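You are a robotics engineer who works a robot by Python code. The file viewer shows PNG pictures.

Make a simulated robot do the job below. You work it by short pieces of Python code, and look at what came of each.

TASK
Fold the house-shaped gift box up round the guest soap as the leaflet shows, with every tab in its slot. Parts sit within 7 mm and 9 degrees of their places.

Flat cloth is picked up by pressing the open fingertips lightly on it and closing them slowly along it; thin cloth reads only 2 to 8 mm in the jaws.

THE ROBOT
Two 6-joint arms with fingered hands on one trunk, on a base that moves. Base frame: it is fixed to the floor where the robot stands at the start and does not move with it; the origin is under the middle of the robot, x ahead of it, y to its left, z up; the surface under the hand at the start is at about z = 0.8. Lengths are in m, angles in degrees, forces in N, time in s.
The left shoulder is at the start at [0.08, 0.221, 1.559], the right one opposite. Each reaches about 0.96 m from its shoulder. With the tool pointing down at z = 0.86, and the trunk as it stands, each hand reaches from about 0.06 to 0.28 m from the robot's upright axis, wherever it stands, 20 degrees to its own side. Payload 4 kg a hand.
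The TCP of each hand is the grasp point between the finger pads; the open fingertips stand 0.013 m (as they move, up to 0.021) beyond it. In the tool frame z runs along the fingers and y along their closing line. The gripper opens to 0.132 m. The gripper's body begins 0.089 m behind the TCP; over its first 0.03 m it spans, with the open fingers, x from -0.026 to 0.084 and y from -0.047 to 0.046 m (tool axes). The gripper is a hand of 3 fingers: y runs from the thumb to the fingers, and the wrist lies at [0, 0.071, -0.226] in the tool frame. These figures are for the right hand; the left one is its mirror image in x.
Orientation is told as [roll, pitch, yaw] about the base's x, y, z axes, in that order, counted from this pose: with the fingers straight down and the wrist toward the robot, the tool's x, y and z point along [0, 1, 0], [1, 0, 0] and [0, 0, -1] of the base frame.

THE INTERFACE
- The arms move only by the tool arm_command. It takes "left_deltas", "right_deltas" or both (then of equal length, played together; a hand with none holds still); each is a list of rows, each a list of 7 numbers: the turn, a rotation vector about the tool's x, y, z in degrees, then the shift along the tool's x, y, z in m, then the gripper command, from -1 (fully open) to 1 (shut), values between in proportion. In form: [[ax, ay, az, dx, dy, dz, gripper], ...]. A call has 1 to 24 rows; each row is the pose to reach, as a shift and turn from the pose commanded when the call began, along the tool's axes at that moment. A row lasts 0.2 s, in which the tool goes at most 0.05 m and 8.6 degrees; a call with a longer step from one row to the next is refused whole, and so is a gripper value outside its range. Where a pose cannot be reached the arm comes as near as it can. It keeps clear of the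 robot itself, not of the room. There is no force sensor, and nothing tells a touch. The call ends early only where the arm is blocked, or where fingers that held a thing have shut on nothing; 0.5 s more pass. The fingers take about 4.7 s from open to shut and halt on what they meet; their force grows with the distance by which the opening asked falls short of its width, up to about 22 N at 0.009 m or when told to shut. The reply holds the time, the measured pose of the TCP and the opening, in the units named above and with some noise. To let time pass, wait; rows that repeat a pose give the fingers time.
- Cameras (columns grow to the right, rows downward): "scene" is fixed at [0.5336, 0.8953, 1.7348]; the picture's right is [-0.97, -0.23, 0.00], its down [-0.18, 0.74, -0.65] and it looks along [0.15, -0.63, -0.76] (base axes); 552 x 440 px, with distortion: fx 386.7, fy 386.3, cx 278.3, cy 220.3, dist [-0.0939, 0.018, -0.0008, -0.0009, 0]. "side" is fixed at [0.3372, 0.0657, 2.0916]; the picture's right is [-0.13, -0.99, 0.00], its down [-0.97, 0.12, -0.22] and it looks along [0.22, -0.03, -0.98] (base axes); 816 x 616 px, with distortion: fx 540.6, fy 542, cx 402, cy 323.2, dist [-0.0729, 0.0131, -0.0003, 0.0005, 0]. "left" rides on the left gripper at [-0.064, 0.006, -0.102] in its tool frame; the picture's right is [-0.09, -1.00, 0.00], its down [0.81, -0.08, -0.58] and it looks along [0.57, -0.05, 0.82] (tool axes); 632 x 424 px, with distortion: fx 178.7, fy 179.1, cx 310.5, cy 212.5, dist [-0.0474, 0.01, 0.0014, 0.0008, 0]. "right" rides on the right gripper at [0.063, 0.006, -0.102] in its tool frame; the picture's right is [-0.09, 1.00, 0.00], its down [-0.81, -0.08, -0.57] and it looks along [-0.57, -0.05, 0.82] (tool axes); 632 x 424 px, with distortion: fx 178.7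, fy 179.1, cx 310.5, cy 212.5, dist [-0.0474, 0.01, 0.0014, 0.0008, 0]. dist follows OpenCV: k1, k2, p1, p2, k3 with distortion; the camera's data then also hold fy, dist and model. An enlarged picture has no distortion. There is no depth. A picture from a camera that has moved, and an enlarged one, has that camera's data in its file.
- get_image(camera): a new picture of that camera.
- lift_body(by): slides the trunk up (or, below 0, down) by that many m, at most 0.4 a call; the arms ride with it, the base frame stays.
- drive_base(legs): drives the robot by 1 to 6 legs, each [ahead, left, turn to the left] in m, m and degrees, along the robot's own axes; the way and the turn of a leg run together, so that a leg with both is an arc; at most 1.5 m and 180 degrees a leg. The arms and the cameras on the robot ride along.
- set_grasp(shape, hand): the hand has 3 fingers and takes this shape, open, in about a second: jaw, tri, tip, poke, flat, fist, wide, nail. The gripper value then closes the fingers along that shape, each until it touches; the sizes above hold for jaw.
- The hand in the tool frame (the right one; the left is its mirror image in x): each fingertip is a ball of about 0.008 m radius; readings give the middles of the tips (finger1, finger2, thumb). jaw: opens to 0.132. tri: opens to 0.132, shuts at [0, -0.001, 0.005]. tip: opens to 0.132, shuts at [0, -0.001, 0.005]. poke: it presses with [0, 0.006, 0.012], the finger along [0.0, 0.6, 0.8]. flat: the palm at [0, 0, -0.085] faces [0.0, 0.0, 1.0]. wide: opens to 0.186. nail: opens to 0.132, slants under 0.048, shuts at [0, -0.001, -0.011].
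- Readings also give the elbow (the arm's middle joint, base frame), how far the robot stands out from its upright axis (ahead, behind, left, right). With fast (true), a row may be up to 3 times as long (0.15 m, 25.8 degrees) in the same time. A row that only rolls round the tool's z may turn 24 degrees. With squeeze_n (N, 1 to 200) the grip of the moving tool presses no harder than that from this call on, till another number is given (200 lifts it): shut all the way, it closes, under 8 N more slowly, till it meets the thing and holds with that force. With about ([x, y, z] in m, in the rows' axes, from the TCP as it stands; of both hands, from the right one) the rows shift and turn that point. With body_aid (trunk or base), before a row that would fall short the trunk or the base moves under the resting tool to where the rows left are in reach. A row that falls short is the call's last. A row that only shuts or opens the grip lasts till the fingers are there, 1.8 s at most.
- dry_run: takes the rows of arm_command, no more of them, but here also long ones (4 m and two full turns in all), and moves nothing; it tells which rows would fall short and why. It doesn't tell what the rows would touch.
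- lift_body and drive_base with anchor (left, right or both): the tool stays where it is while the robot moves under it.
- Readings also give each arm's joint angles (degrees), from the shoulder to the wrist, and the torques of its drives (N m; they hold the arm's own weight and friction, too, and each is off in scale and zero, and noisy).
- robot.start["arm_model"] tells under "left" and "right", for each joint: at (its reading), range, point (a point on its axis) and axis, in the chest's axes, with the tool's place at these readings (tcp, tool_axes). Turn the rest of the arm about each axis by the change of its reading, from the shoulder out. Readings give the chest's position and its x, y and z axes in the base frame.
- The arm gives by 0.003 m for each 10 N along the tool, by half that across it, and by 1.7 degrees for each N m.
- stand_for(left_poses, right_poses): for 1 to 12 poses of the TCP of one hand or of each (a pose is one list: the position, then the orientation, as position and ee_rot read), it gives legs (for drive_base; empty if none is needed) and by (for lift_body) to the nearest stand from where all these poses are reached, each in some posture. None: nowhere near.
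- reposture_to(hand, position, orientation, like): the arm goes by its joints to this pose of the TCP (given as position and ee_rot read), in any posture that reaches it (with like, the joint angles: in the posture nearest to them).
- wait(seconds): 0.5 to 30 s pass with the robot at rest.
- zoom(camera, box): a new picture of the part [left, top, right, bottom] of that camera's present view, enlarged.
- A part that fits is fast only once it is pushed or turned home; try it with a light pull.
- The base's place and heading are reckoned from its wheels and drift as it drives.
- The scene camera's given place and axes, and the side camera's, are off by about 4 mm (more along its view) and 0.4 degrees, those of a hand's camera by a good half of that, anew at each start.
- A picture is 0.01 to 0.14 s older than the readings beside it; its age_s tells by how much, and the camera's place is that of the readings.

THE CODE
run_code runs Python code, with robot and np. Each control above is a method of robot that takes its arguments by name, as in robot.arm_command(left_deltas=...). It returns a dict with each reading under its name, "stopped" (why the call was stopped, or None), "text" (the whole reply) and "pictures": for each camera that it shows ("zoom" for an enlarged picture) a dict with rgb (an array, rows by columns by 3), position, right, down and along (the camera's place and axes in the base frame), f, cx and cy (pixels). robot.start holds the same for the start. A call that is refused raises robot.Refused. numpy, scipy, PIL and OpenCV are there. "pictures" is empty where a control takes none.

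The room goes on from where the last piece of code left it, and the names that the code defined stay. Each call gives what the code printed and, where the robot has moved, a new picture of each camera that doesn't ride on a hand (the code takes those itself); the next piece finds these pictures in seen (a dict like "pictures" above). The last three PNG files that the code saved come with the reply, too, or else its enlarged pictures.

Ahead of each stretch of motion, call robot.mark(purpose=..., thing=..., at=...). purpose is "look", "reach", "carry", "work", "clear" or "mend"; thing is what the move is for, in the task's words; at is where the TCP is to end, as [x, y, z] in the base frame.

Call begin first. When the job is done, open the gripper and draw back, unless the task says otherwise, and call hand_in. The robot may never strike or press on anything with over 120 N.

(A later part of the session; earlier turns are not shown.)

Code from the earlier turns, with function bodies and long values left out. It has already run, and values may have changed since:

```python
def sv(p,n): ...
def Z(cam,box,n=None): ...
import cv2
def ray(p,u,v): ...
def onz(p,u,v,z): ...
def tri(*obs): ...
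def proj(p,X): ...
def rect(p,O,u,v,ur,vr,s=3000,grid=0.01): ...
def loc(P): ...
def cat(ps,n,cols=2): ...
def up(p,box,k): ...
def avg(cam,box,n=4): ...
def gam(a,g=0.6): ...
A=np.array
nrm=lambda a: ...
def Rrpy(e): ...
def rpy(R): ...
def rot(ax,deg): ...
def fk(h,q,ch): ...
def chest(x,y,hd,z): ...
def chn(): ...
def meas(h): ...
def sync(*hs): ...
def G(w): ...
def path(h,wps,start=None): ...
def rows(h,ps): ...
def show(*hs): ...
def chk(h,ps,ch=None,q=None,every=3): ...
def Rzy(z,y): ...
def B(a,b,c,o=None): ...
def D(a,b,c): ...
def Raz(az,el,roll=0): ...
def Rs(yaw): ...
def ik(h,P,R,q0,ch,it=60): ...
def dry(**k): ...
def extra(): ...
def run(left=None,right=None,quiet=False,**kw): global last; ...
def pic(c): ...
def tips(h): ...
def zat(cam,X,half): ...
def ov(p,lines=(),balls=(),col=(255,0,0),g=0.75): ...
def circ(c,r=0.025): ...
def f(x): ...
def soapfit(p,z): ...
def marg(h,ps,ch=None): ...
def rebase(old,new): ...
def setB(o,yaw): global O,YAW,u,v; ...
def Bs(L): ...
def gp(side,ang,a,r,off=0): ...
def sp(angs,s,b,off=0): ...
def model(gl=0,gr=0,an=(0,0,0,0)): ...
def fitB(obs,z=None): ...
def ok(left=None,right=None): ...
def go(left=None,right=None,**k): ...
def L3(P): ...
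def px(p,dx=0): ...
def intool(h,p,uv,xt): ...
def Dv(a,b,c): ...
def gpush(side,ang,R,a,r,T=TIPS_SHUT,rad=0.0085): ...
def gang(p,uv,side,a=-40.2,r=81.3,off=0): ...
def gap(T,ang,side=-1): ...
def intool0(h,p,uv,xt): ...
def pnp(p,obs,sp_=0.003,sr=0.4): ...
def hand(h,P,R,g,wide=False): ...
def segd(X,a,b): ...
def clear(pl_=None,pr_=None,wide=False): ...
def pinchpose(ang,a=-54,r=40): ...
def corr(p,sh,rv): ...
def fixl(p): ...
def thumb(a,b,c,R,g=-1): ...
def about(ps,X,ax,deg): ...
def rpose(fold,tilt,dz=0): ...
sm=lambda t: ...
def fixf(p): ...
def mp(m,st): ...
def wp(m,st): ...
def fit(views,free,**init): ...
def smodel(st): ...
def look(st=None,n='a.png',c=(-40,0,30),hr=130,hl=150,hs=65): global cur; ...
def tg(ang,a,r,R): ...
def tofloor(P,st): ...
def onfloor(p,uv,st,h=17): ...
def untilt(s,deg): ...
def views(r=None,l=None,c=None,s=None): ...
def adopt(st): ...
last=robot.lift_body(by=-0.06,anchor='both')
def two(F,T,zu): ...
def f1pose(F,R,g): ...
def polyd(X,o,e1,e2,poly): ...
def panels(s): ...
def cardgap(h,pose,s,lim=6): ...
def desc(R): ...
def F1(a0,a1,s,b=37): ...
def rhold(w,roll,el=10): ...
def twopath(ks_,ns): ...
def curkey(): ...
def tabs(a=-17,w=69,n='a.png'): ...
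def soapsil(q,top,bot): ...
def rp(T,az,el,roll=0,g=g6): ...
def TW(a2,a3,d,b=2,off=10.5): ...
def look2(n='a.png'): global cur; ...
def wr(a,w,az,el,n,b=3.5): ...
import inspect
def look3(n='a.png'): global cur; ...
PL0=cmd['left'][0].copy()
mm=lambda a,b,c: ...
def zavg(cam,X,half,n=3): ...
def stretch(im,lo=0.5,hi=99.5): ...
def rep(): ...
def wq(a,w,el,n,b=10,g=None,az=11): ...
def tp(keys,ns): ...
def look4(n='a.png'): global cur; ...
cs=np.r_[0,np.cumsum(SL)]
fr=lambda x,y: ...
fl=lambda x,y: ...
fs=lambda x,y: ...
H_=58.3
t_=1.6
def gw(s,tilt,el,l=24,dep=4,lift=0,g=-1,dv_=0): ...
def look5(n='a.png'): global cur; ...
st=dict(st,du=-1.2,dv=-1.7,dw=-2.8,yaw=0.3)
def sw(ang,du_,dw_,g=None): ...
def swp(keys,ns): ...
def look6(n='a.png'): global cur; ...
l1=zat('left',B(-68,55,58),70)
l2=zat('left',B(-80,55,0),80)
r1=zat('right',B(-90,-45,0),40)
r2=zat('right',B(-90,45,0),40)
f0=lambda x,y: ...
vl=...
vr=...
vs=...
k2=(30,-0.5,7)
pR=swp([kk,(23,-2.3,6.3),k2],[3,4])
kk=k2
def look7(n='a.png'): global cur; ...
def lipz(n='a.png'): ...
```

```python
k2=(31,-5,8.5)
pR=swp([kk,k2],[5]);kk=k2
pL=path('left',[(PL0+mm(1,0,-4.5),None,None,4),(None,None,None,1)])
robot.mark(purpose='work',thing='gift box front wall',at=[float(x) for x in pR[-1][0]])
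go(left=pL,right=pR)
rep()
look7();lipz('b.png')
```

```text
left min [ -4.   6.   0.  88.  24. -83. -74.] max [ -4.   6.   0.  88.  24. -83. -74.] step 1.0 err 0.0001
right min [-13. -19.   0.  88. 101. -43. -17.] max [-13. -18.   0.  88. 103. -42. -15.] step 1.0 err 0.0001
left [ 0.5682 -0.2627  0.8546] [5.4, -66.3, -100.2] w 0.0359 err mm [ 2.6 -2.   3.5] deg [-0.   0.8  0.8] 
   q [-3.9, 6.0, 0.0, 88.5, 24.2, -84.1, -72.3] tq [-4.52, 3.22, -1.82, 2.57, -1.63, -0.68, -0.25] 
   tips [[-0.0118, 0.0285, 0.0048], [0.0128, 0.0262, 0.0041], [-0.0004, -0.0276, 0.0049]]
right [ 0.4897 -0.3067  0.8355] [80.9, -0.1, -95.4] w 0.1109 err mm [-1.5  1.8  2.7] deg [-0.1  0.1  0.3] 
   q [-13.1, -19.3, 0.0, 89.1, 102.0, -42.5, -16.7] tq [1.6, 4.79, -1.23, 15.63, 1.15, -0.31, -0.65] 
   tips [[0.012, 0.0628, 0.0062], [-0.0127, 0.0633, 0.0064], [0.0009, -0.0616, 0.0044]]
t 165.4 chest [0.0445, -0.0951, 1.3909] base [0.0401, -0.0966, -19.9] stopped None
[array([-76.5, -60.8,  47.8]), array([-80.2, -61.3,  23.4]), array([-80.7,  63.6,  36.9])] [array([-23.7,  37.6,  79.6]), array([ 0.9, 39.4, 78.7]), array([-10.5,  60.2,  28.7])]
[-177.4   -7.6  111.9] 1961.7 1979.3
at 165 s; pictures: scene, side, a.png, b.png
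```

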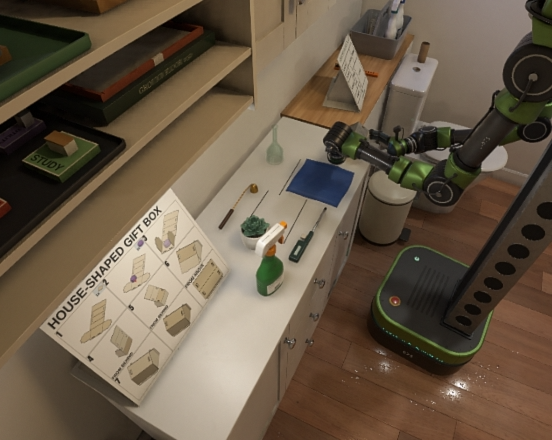

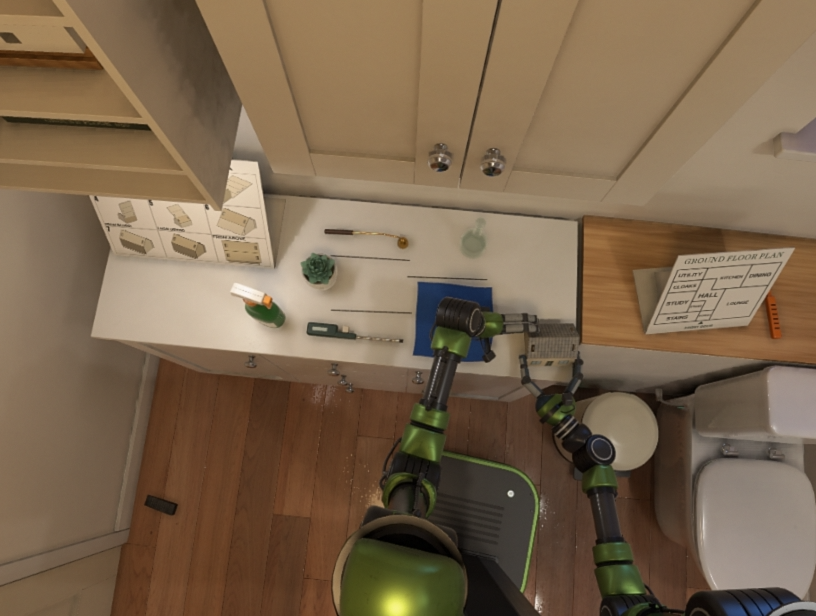

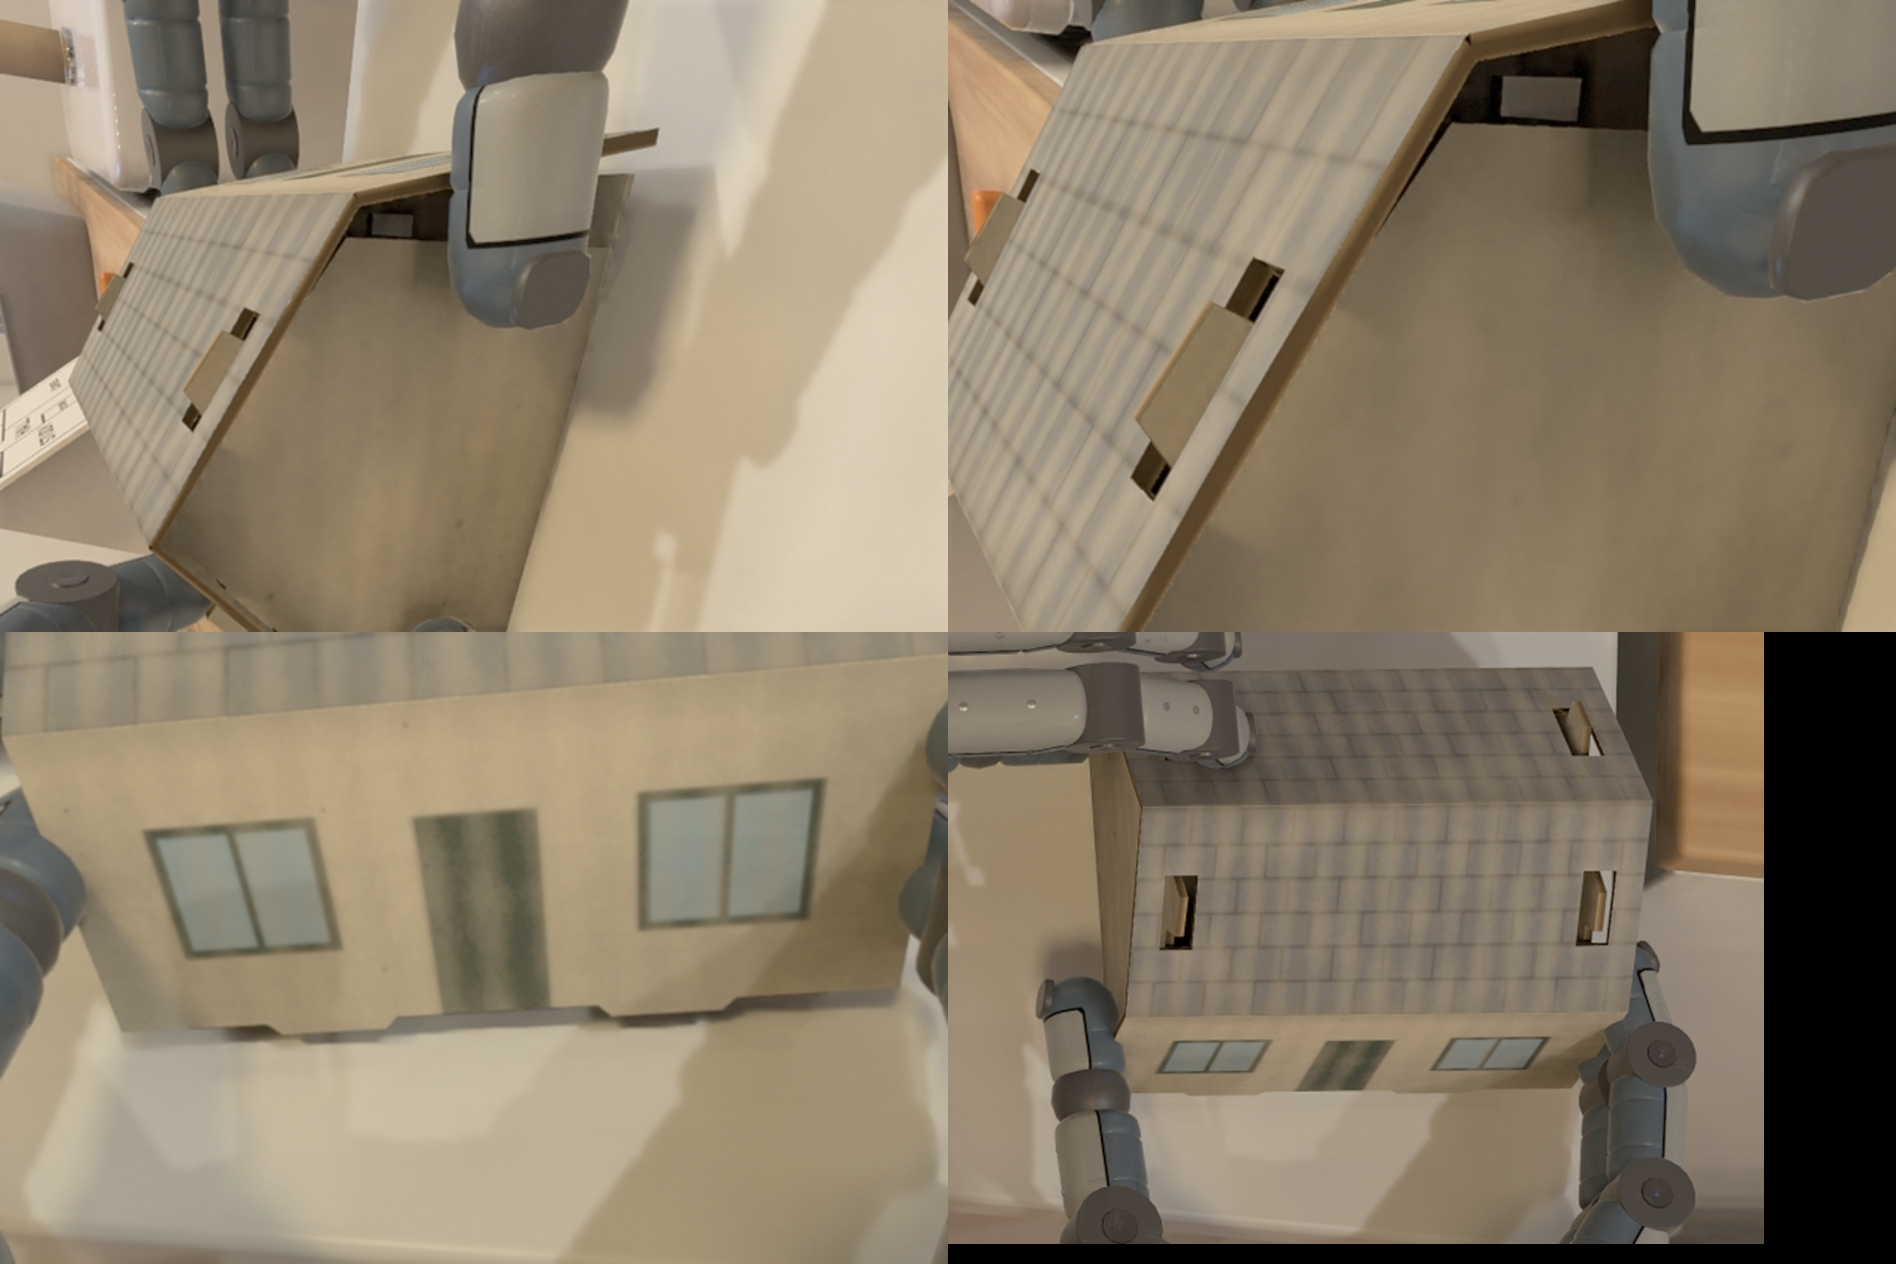

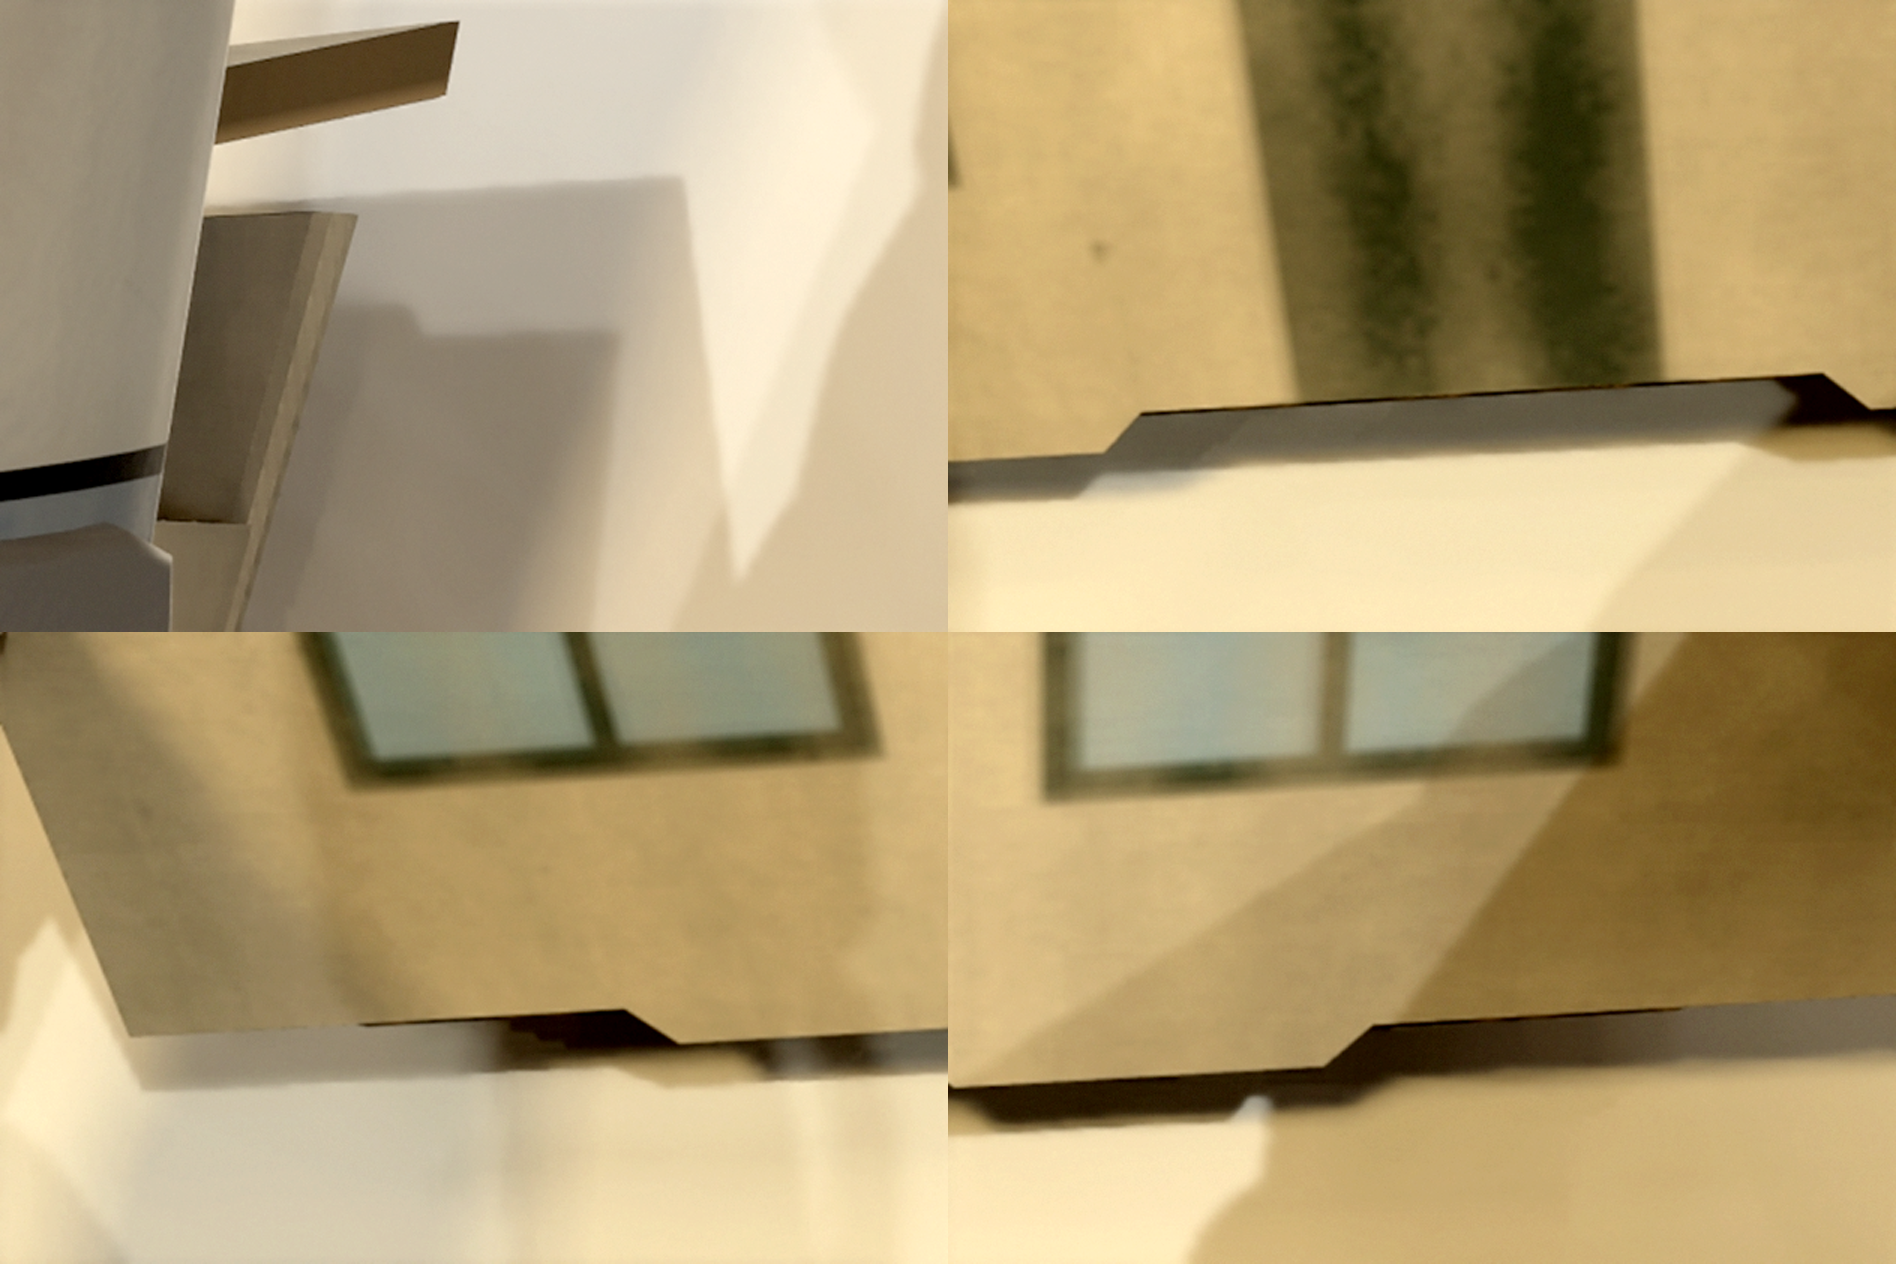

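```python
print([j['range'] for j in robot.start['arm_model']['right']['joints']] if 'joints' in robot.start['arm_model']['right'] else robot.start['arm_model']['right'].keys())
k2=(43,-3.2,7.6)
pR=swp([kk,k2],[7])
nm,X,r=hand('right',*pR[-1]);X=L3(X);print([(n_,np.round(x),round(x[2]+1.5-r_*1000+2.5)) for n_,x,r_ in zip(nm,X,r) if x[0]+r_*1000>-150 and x[2]-r_*1000<2])
if ok(right=pR):
    robot.mark(purpose='work',thing='gift box front wall',at=[float(x) for x in pR[-1][0]])
    print('ok')
```

```text
dict_keys(['at', 'range', 'point', 'axis', 'slides', 'tcp', 'tool_axes'])
[]
right min [-13. -18.   0.  75. 105. -50. -43.] max [-13. -14.   0.  86. 121. -43. -21.] step 4.0 err 0.0000
ok
at 165 s; pictures: scene, side
```

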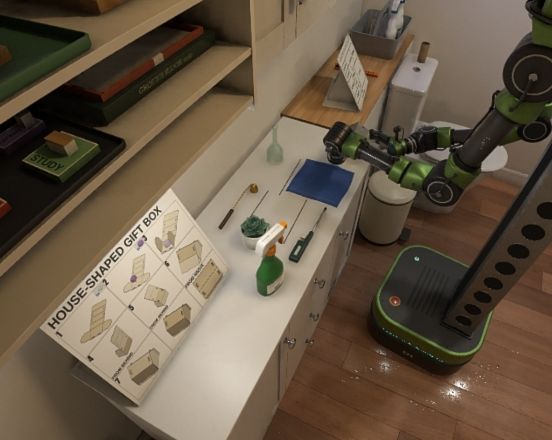

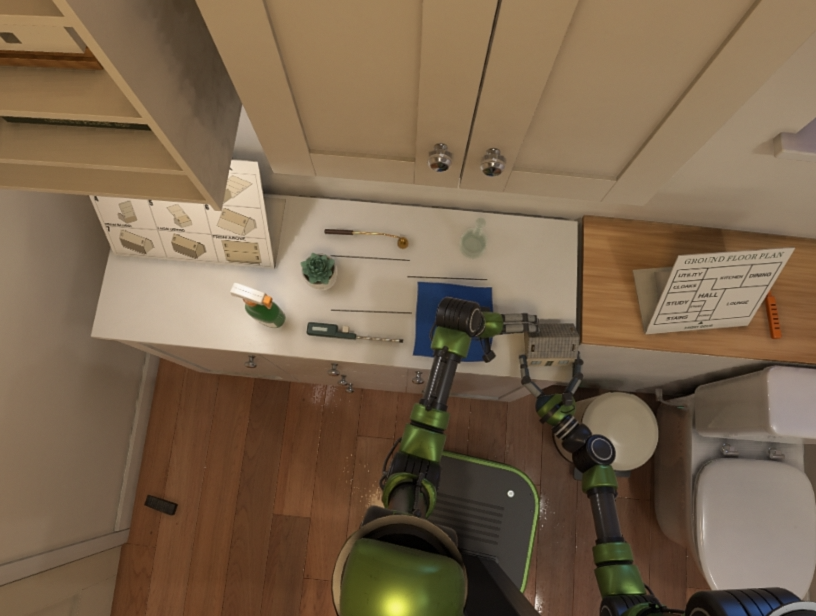

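```python
run(right=pR);kk=k2
rep();show('left')
look7();lipz('b.png')
```

```text
right [ 0.4957 -0.3077  0.8336] [93.2, -0.3, -95.5] w 0.1107 err mm [-2.2  1.5  0.8] deg [-0.3 -0.2  0.2] 
   q [-13.2, -14.9, 0.0, 76.4, 120.8, -50.1, -43.2] tq [1.24, 6.82, -1.43, 13.87, 1.33, -0.88, -0.61] 
   tips [[0.0124, 0.0629, 0.006], [-0.0127, 0.0633, 0.0064], [0.0009, -0.0616, 0.0044]]
t 167.4 chest [0.0446, -0.0952, 1.3908] base [0.0401, -0.0966, -19.9] stopped None
[array([-73.3, -61.2,  47.9]), array([-71.5, -61.7,  22.9]), array([-74.7,  63.2,  35.7])] [array([-23.5,  37.6,  77.4]), array([ 1. , 38.9, 78.9]), array([-10.6,  60.7,  28. ])]
left [ 0.5682 -0.2632  0.8548] [5.4, -66.3, -100.2] w 0.0369 err mm [ 2.6 -2.5  3.7] deg [-0.   0.8  0.8] 
   q [-3.9, 6.0, 0.0, 88.5, 24.3, -84.1, -72.2] tq [-3.8, 2.78, -2.09, 2.09, -1.74, -0.77, -0.32] 
   tips [[-0.0117, 0.0261, 0.0053], [0.0128, 0.0262, 0.0041], [-0.0005, -0.0288, 0.0043]]
t 167.4 chest [0.0446, -0.0952, 1.3908] base [0.0401, -0.0966, -19.9] stopped None
[-185.3   -6.5   91.7] 1976.4 1974.8
at 167 s; pictures: scene, side, a.png, b.png
```

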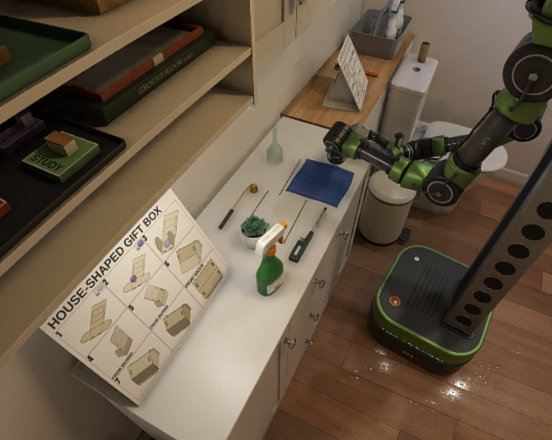

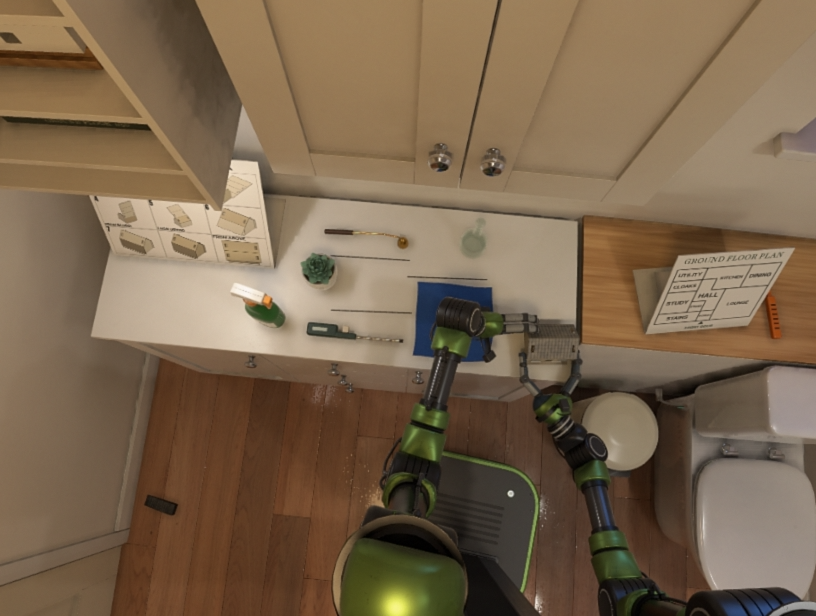

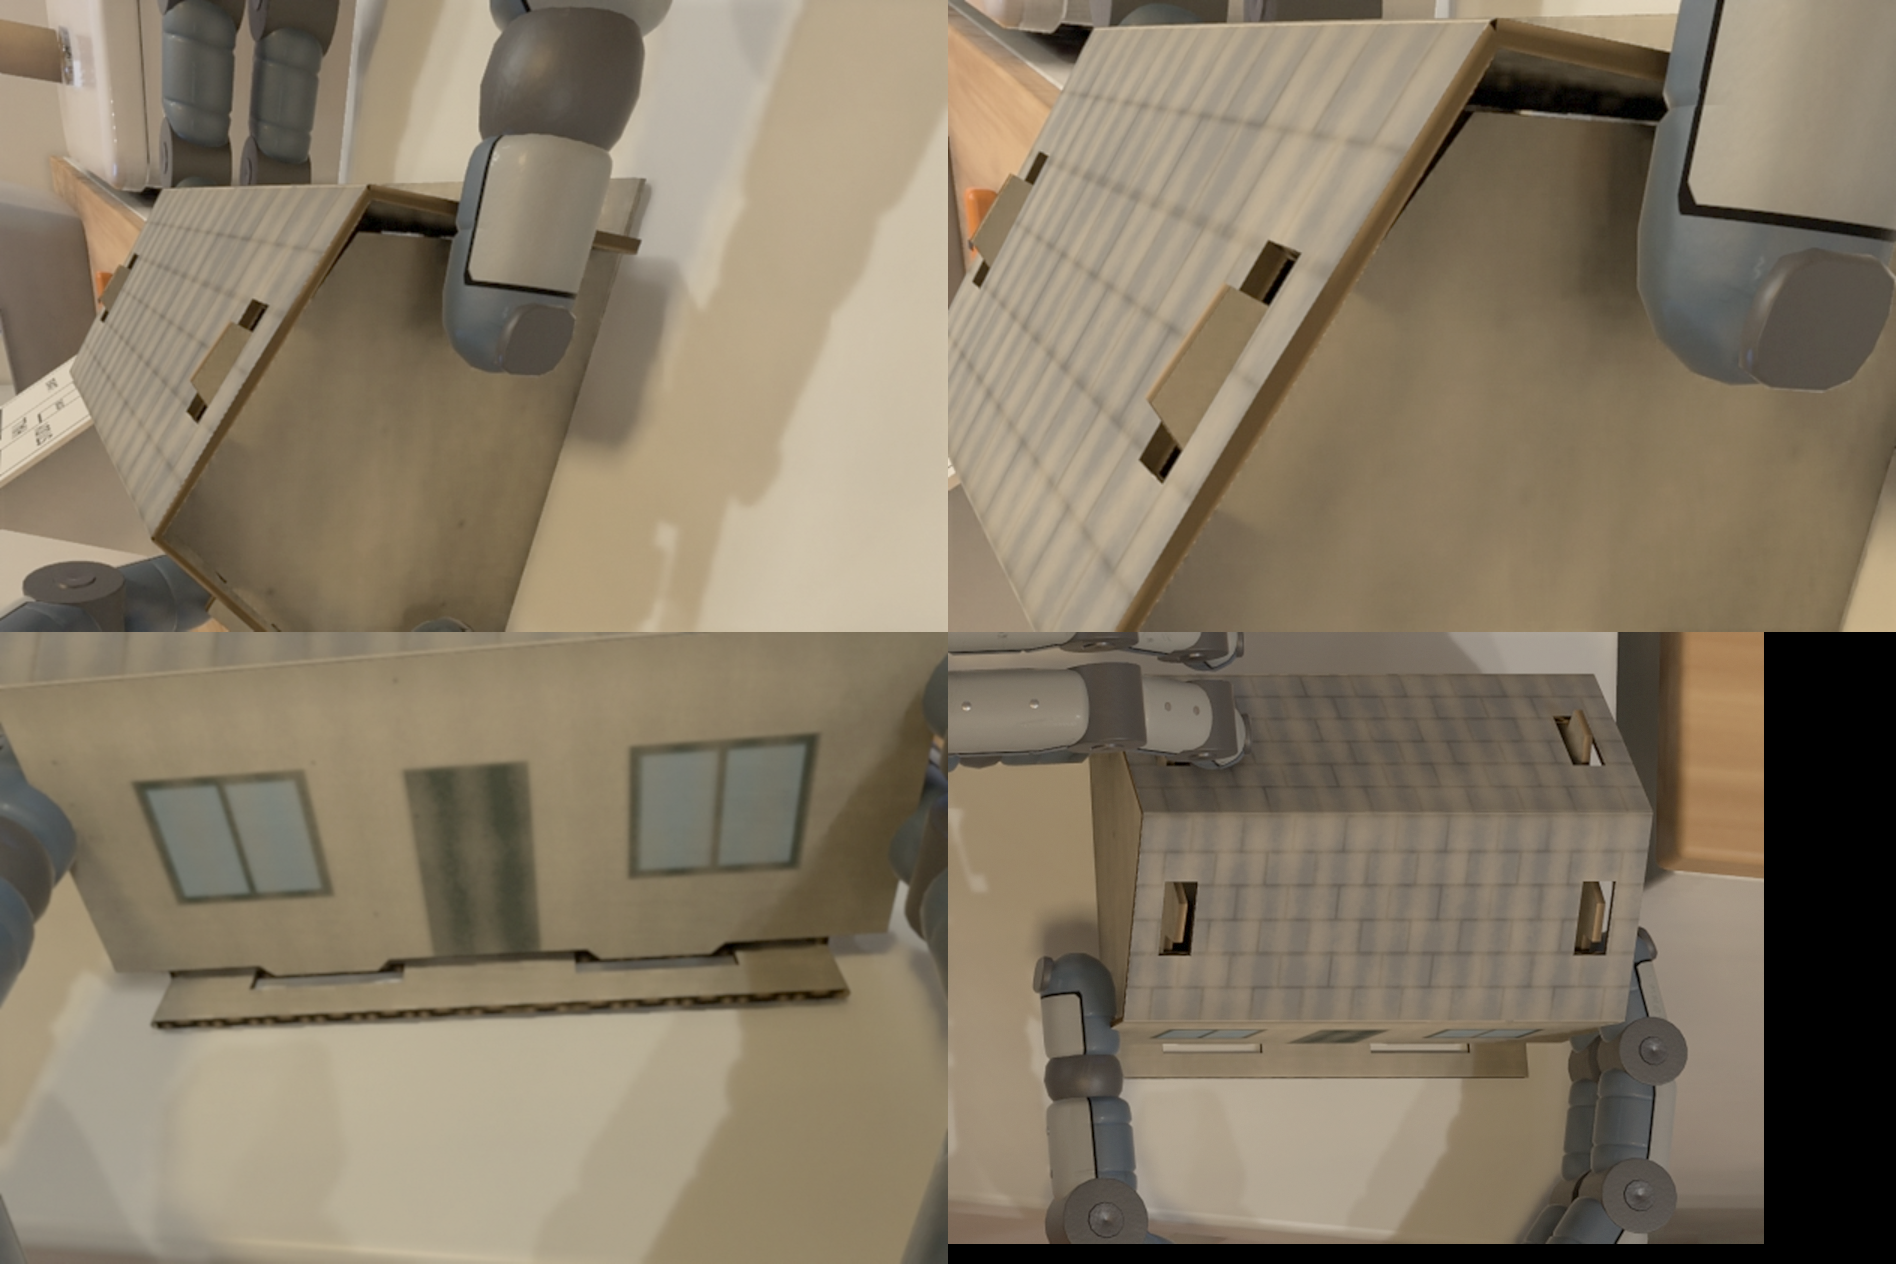

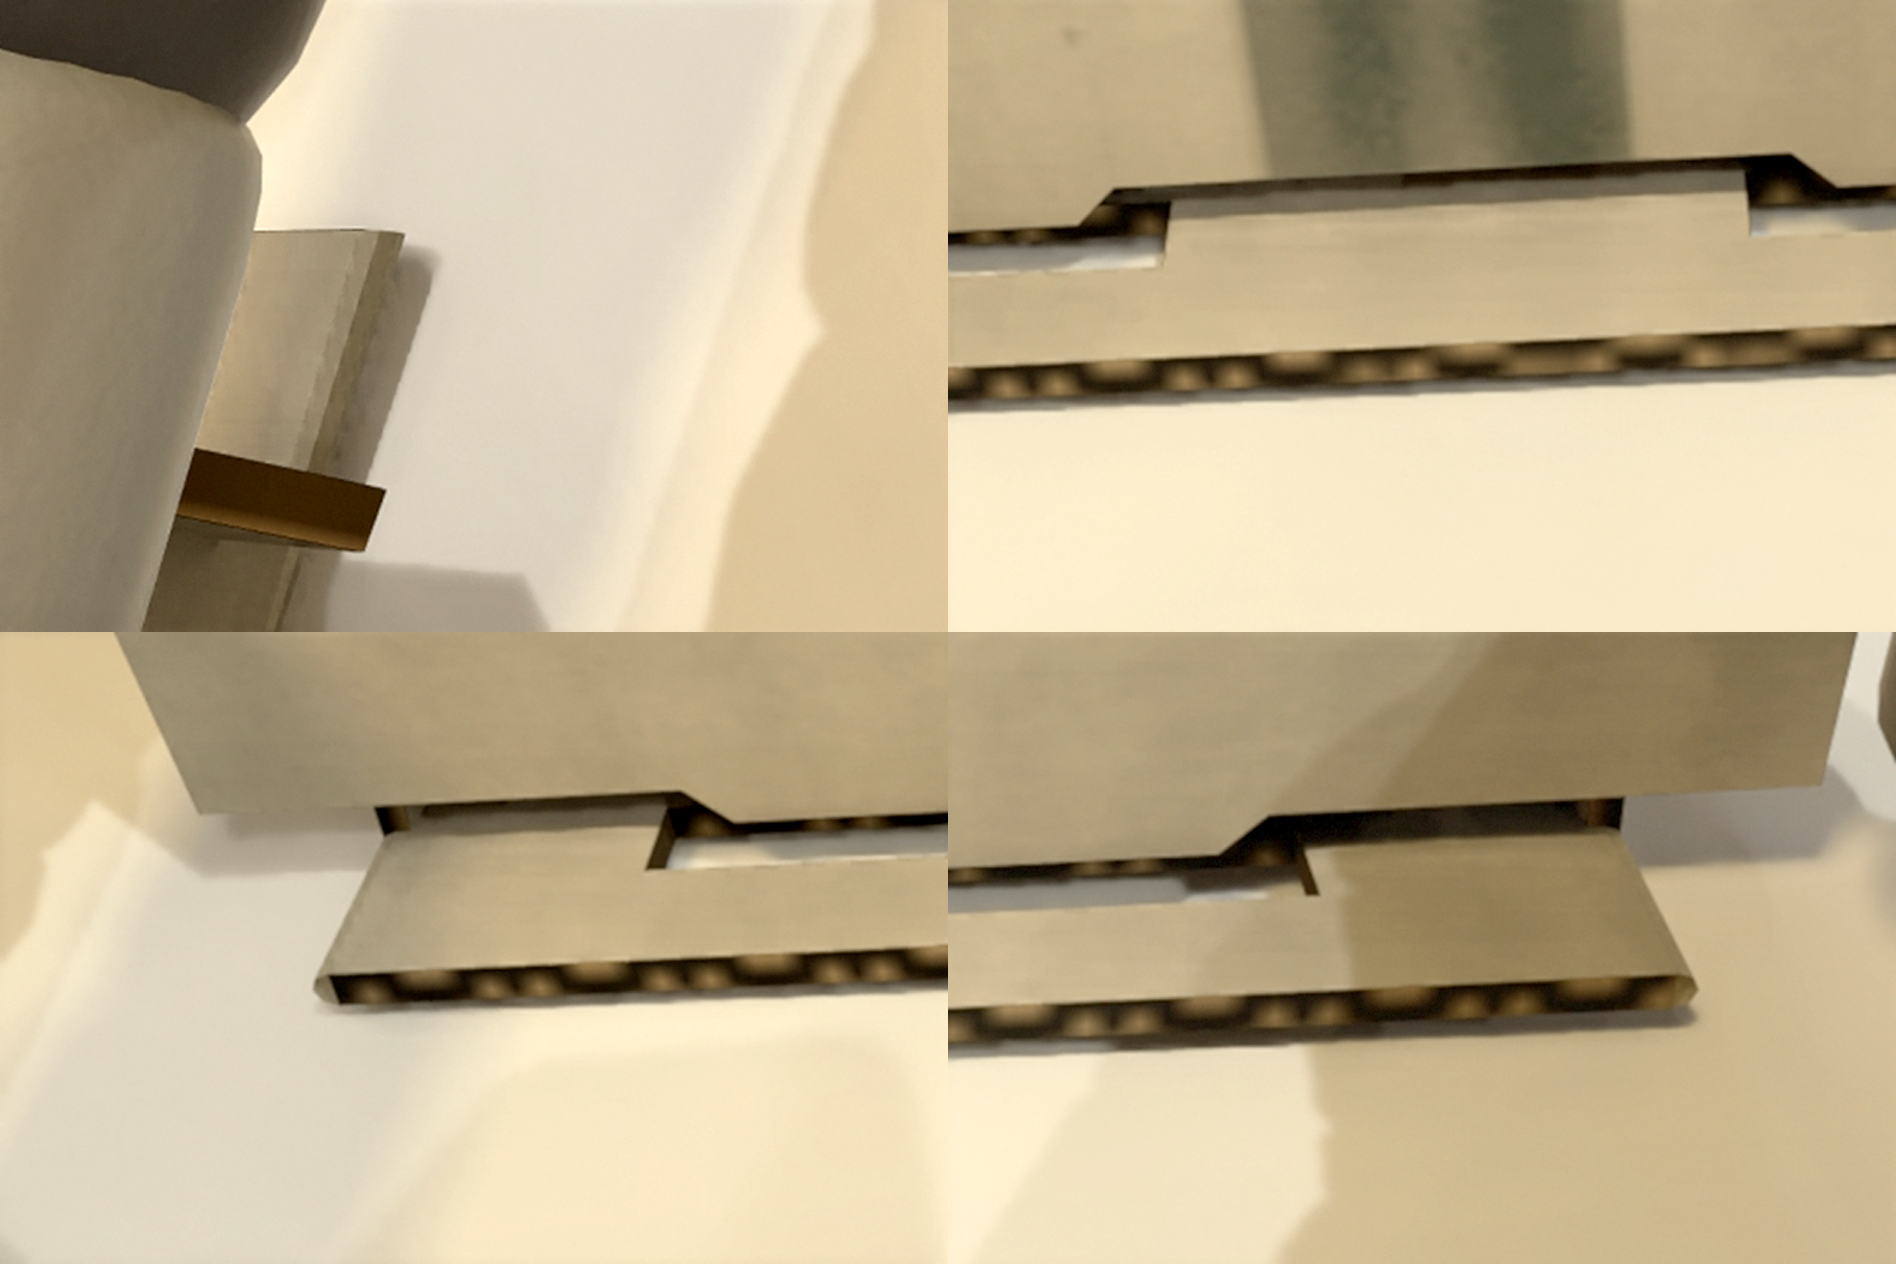

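```python
k2=(39.5,0.3,-2.5)
pR=swp([kk,k2],[7]);kk=k2
pL=path('left',[(PL0+mm(1.5,0,-1.5),None,None,7)])
robot.mark(purpose='work',thing='gift box front wall tabs',at=[float(x) for x in pR[-1][0]])
go(left=pL,right=pR)
rep()
look7();lipz('b.png')
```

```text
left min [ -4.   6.   0.  88.  24. -84. -74.] max [ -4.   6.   0.  88.  24. -83. -73.] step 1.0 err 0.0001
right min [-13. -14.   0.  75. 118. -50. -42.] max [-13. -14.   0.  76. 120. -48. -38.] step 1.0 err 0.0001
{'stopped in row 5 (left hand)': 'the held thing left the tool; the commanded pose is now the measured one'}
left [ 0.5692 -0.2644  0.8566] [4.6, -66.2, -99.3] w 0.0369 err mm [ 3.1 -3.7  2.5] deg [0.1 1.1 0.9] 
   q [-4.0, 6.1, 0.0, 88.6, 24.3, -84.4, -71.7] tq [-2.9, 6.37, -2.22, 4.8, -0.81, -0.31, -0.11] 
   tips [[-0.0127, 0.0227, 0.0049], [0.0128, 0.0262, 0.0041], [-0.0003, -0.0288, 0.0035]]
right [ 0.4961 -0.3078  0.8321] [91.4, -0.3, -95.2] w 0.1106 err mm [-3.9  1.6  9.7] deg [-0.5 -1.9  0.5] 
   q [-12.9, -15.2, 0.0, 77.5, 118.3, -49.3, -39.8] tq [2.13, 4.55, -1.63, 10.9, 0.84, -0.17, -0.19] 
   tips [[0.0124, 0.0629, 0.006], [-0.0127, 0.0633, 0.0064], [0.0009, -0.0616, 0.0044]]
t 169.0 chest [0.0443, -0.0944, 1.3911] base [0.0401, -0.0966, -19.9] stopped stopped in row 5 (left hand): the held thing left the tool; the commanded pose is now the measured one
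Traceback (most recent call last):
  File "code116", line 5, in <module>
    go(left=pL,right=pR)
    ~~^^^^^^^^^^^^^^^^^^
  File "code30", line 11, in go
    assert ok(left,right); run(left,right,**k)
                           ~~~^^^^^^^^^^^^^^^^
  File "code18", line 19, in run
    show(*ps); raise RuntimeError(str((i,last['stopped'],ex)))
               ^^^^^^^^^^^^^^^^^^^^^^^^^^^^^^^^^^^^^^^^^^^^^^^
RuntimeError: (0, 'stopped in row 5 (left hand): the held thing left the tool; the commanded pose is now the measured one', {'stopped in row 5 (left hand)': 'the held thing left the tool; the commanded pose is now the measured one'})
at 169 s; pictures: scene, side
```

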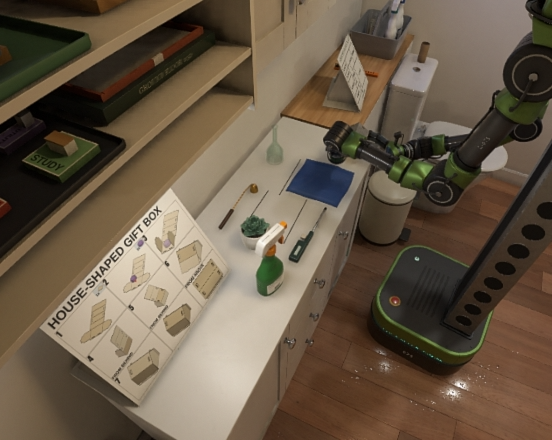

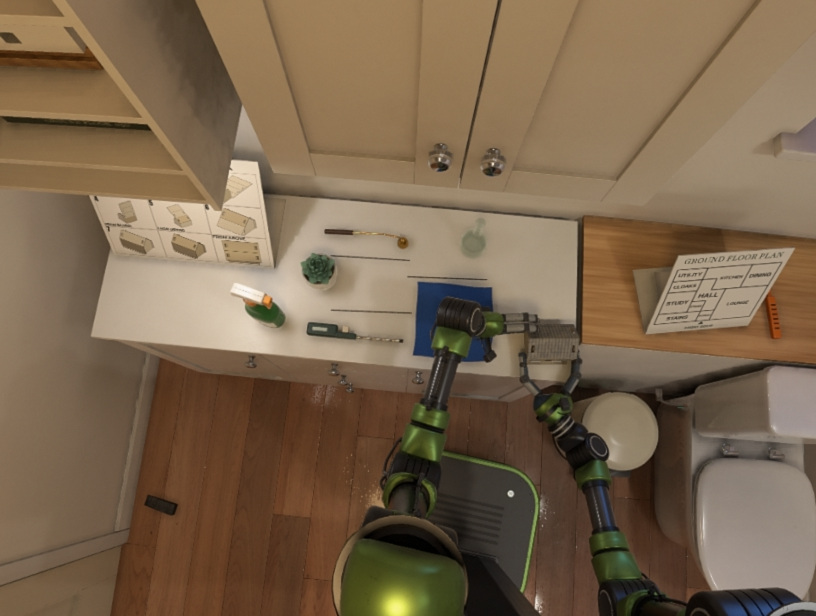

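```python
print(last['text'][:1800]);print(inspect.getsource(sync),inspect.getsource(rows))
rep()
look7();lipz('b.png')
```

```text
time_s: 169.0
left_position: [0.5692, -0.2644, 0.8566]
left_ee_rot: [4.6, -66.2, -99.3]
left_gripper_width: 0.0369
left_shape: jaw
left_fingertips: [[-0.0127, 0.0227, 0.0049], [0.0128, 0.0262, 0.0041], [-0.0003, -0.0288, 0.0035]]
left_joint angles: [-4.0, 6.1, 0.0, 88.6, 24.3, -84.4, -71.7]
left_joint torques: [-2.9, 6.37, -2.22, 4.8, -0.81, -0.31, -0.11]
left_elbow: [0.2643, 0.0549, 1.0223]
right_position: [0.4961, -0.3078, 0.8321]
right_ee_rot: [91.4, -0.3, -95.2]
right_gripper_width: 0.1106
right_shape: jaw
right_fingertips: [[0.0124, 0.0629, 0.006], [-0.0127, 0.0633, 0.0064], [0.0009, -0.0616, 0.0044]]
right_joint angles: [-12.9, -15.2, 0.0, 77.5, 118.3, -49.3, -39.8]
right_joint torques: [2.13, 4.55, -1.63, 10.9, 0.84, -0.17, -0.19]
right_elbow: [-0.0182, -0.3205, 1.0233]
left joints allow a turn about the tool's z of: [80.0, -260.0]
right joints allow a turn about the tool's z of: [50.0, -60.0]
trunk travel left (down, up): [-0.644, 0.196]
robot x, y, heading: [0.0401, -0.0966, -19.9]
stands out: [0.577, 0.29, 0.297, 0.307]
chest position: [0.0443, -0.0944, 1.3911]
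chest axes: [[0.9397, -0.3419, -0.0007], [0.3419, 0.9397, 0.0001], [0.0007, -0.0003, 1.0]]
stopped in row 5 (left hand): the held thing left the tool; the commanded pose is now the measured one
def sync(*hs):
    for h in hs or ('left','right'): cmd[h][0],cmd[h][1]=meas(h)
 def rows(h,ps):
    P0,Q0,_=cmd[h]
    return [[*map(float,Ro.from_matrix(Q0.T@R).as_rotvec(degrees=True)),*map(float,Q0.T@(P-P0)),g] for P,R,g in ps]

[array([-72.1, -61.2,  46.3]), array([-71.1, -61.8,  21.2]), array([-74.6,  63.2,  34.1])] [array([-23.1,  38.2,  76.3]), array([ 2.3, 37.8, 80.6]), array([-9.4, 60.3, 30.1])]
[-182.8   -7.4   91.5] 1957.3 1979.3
at 169 s; pictures: a.png, b.png
```

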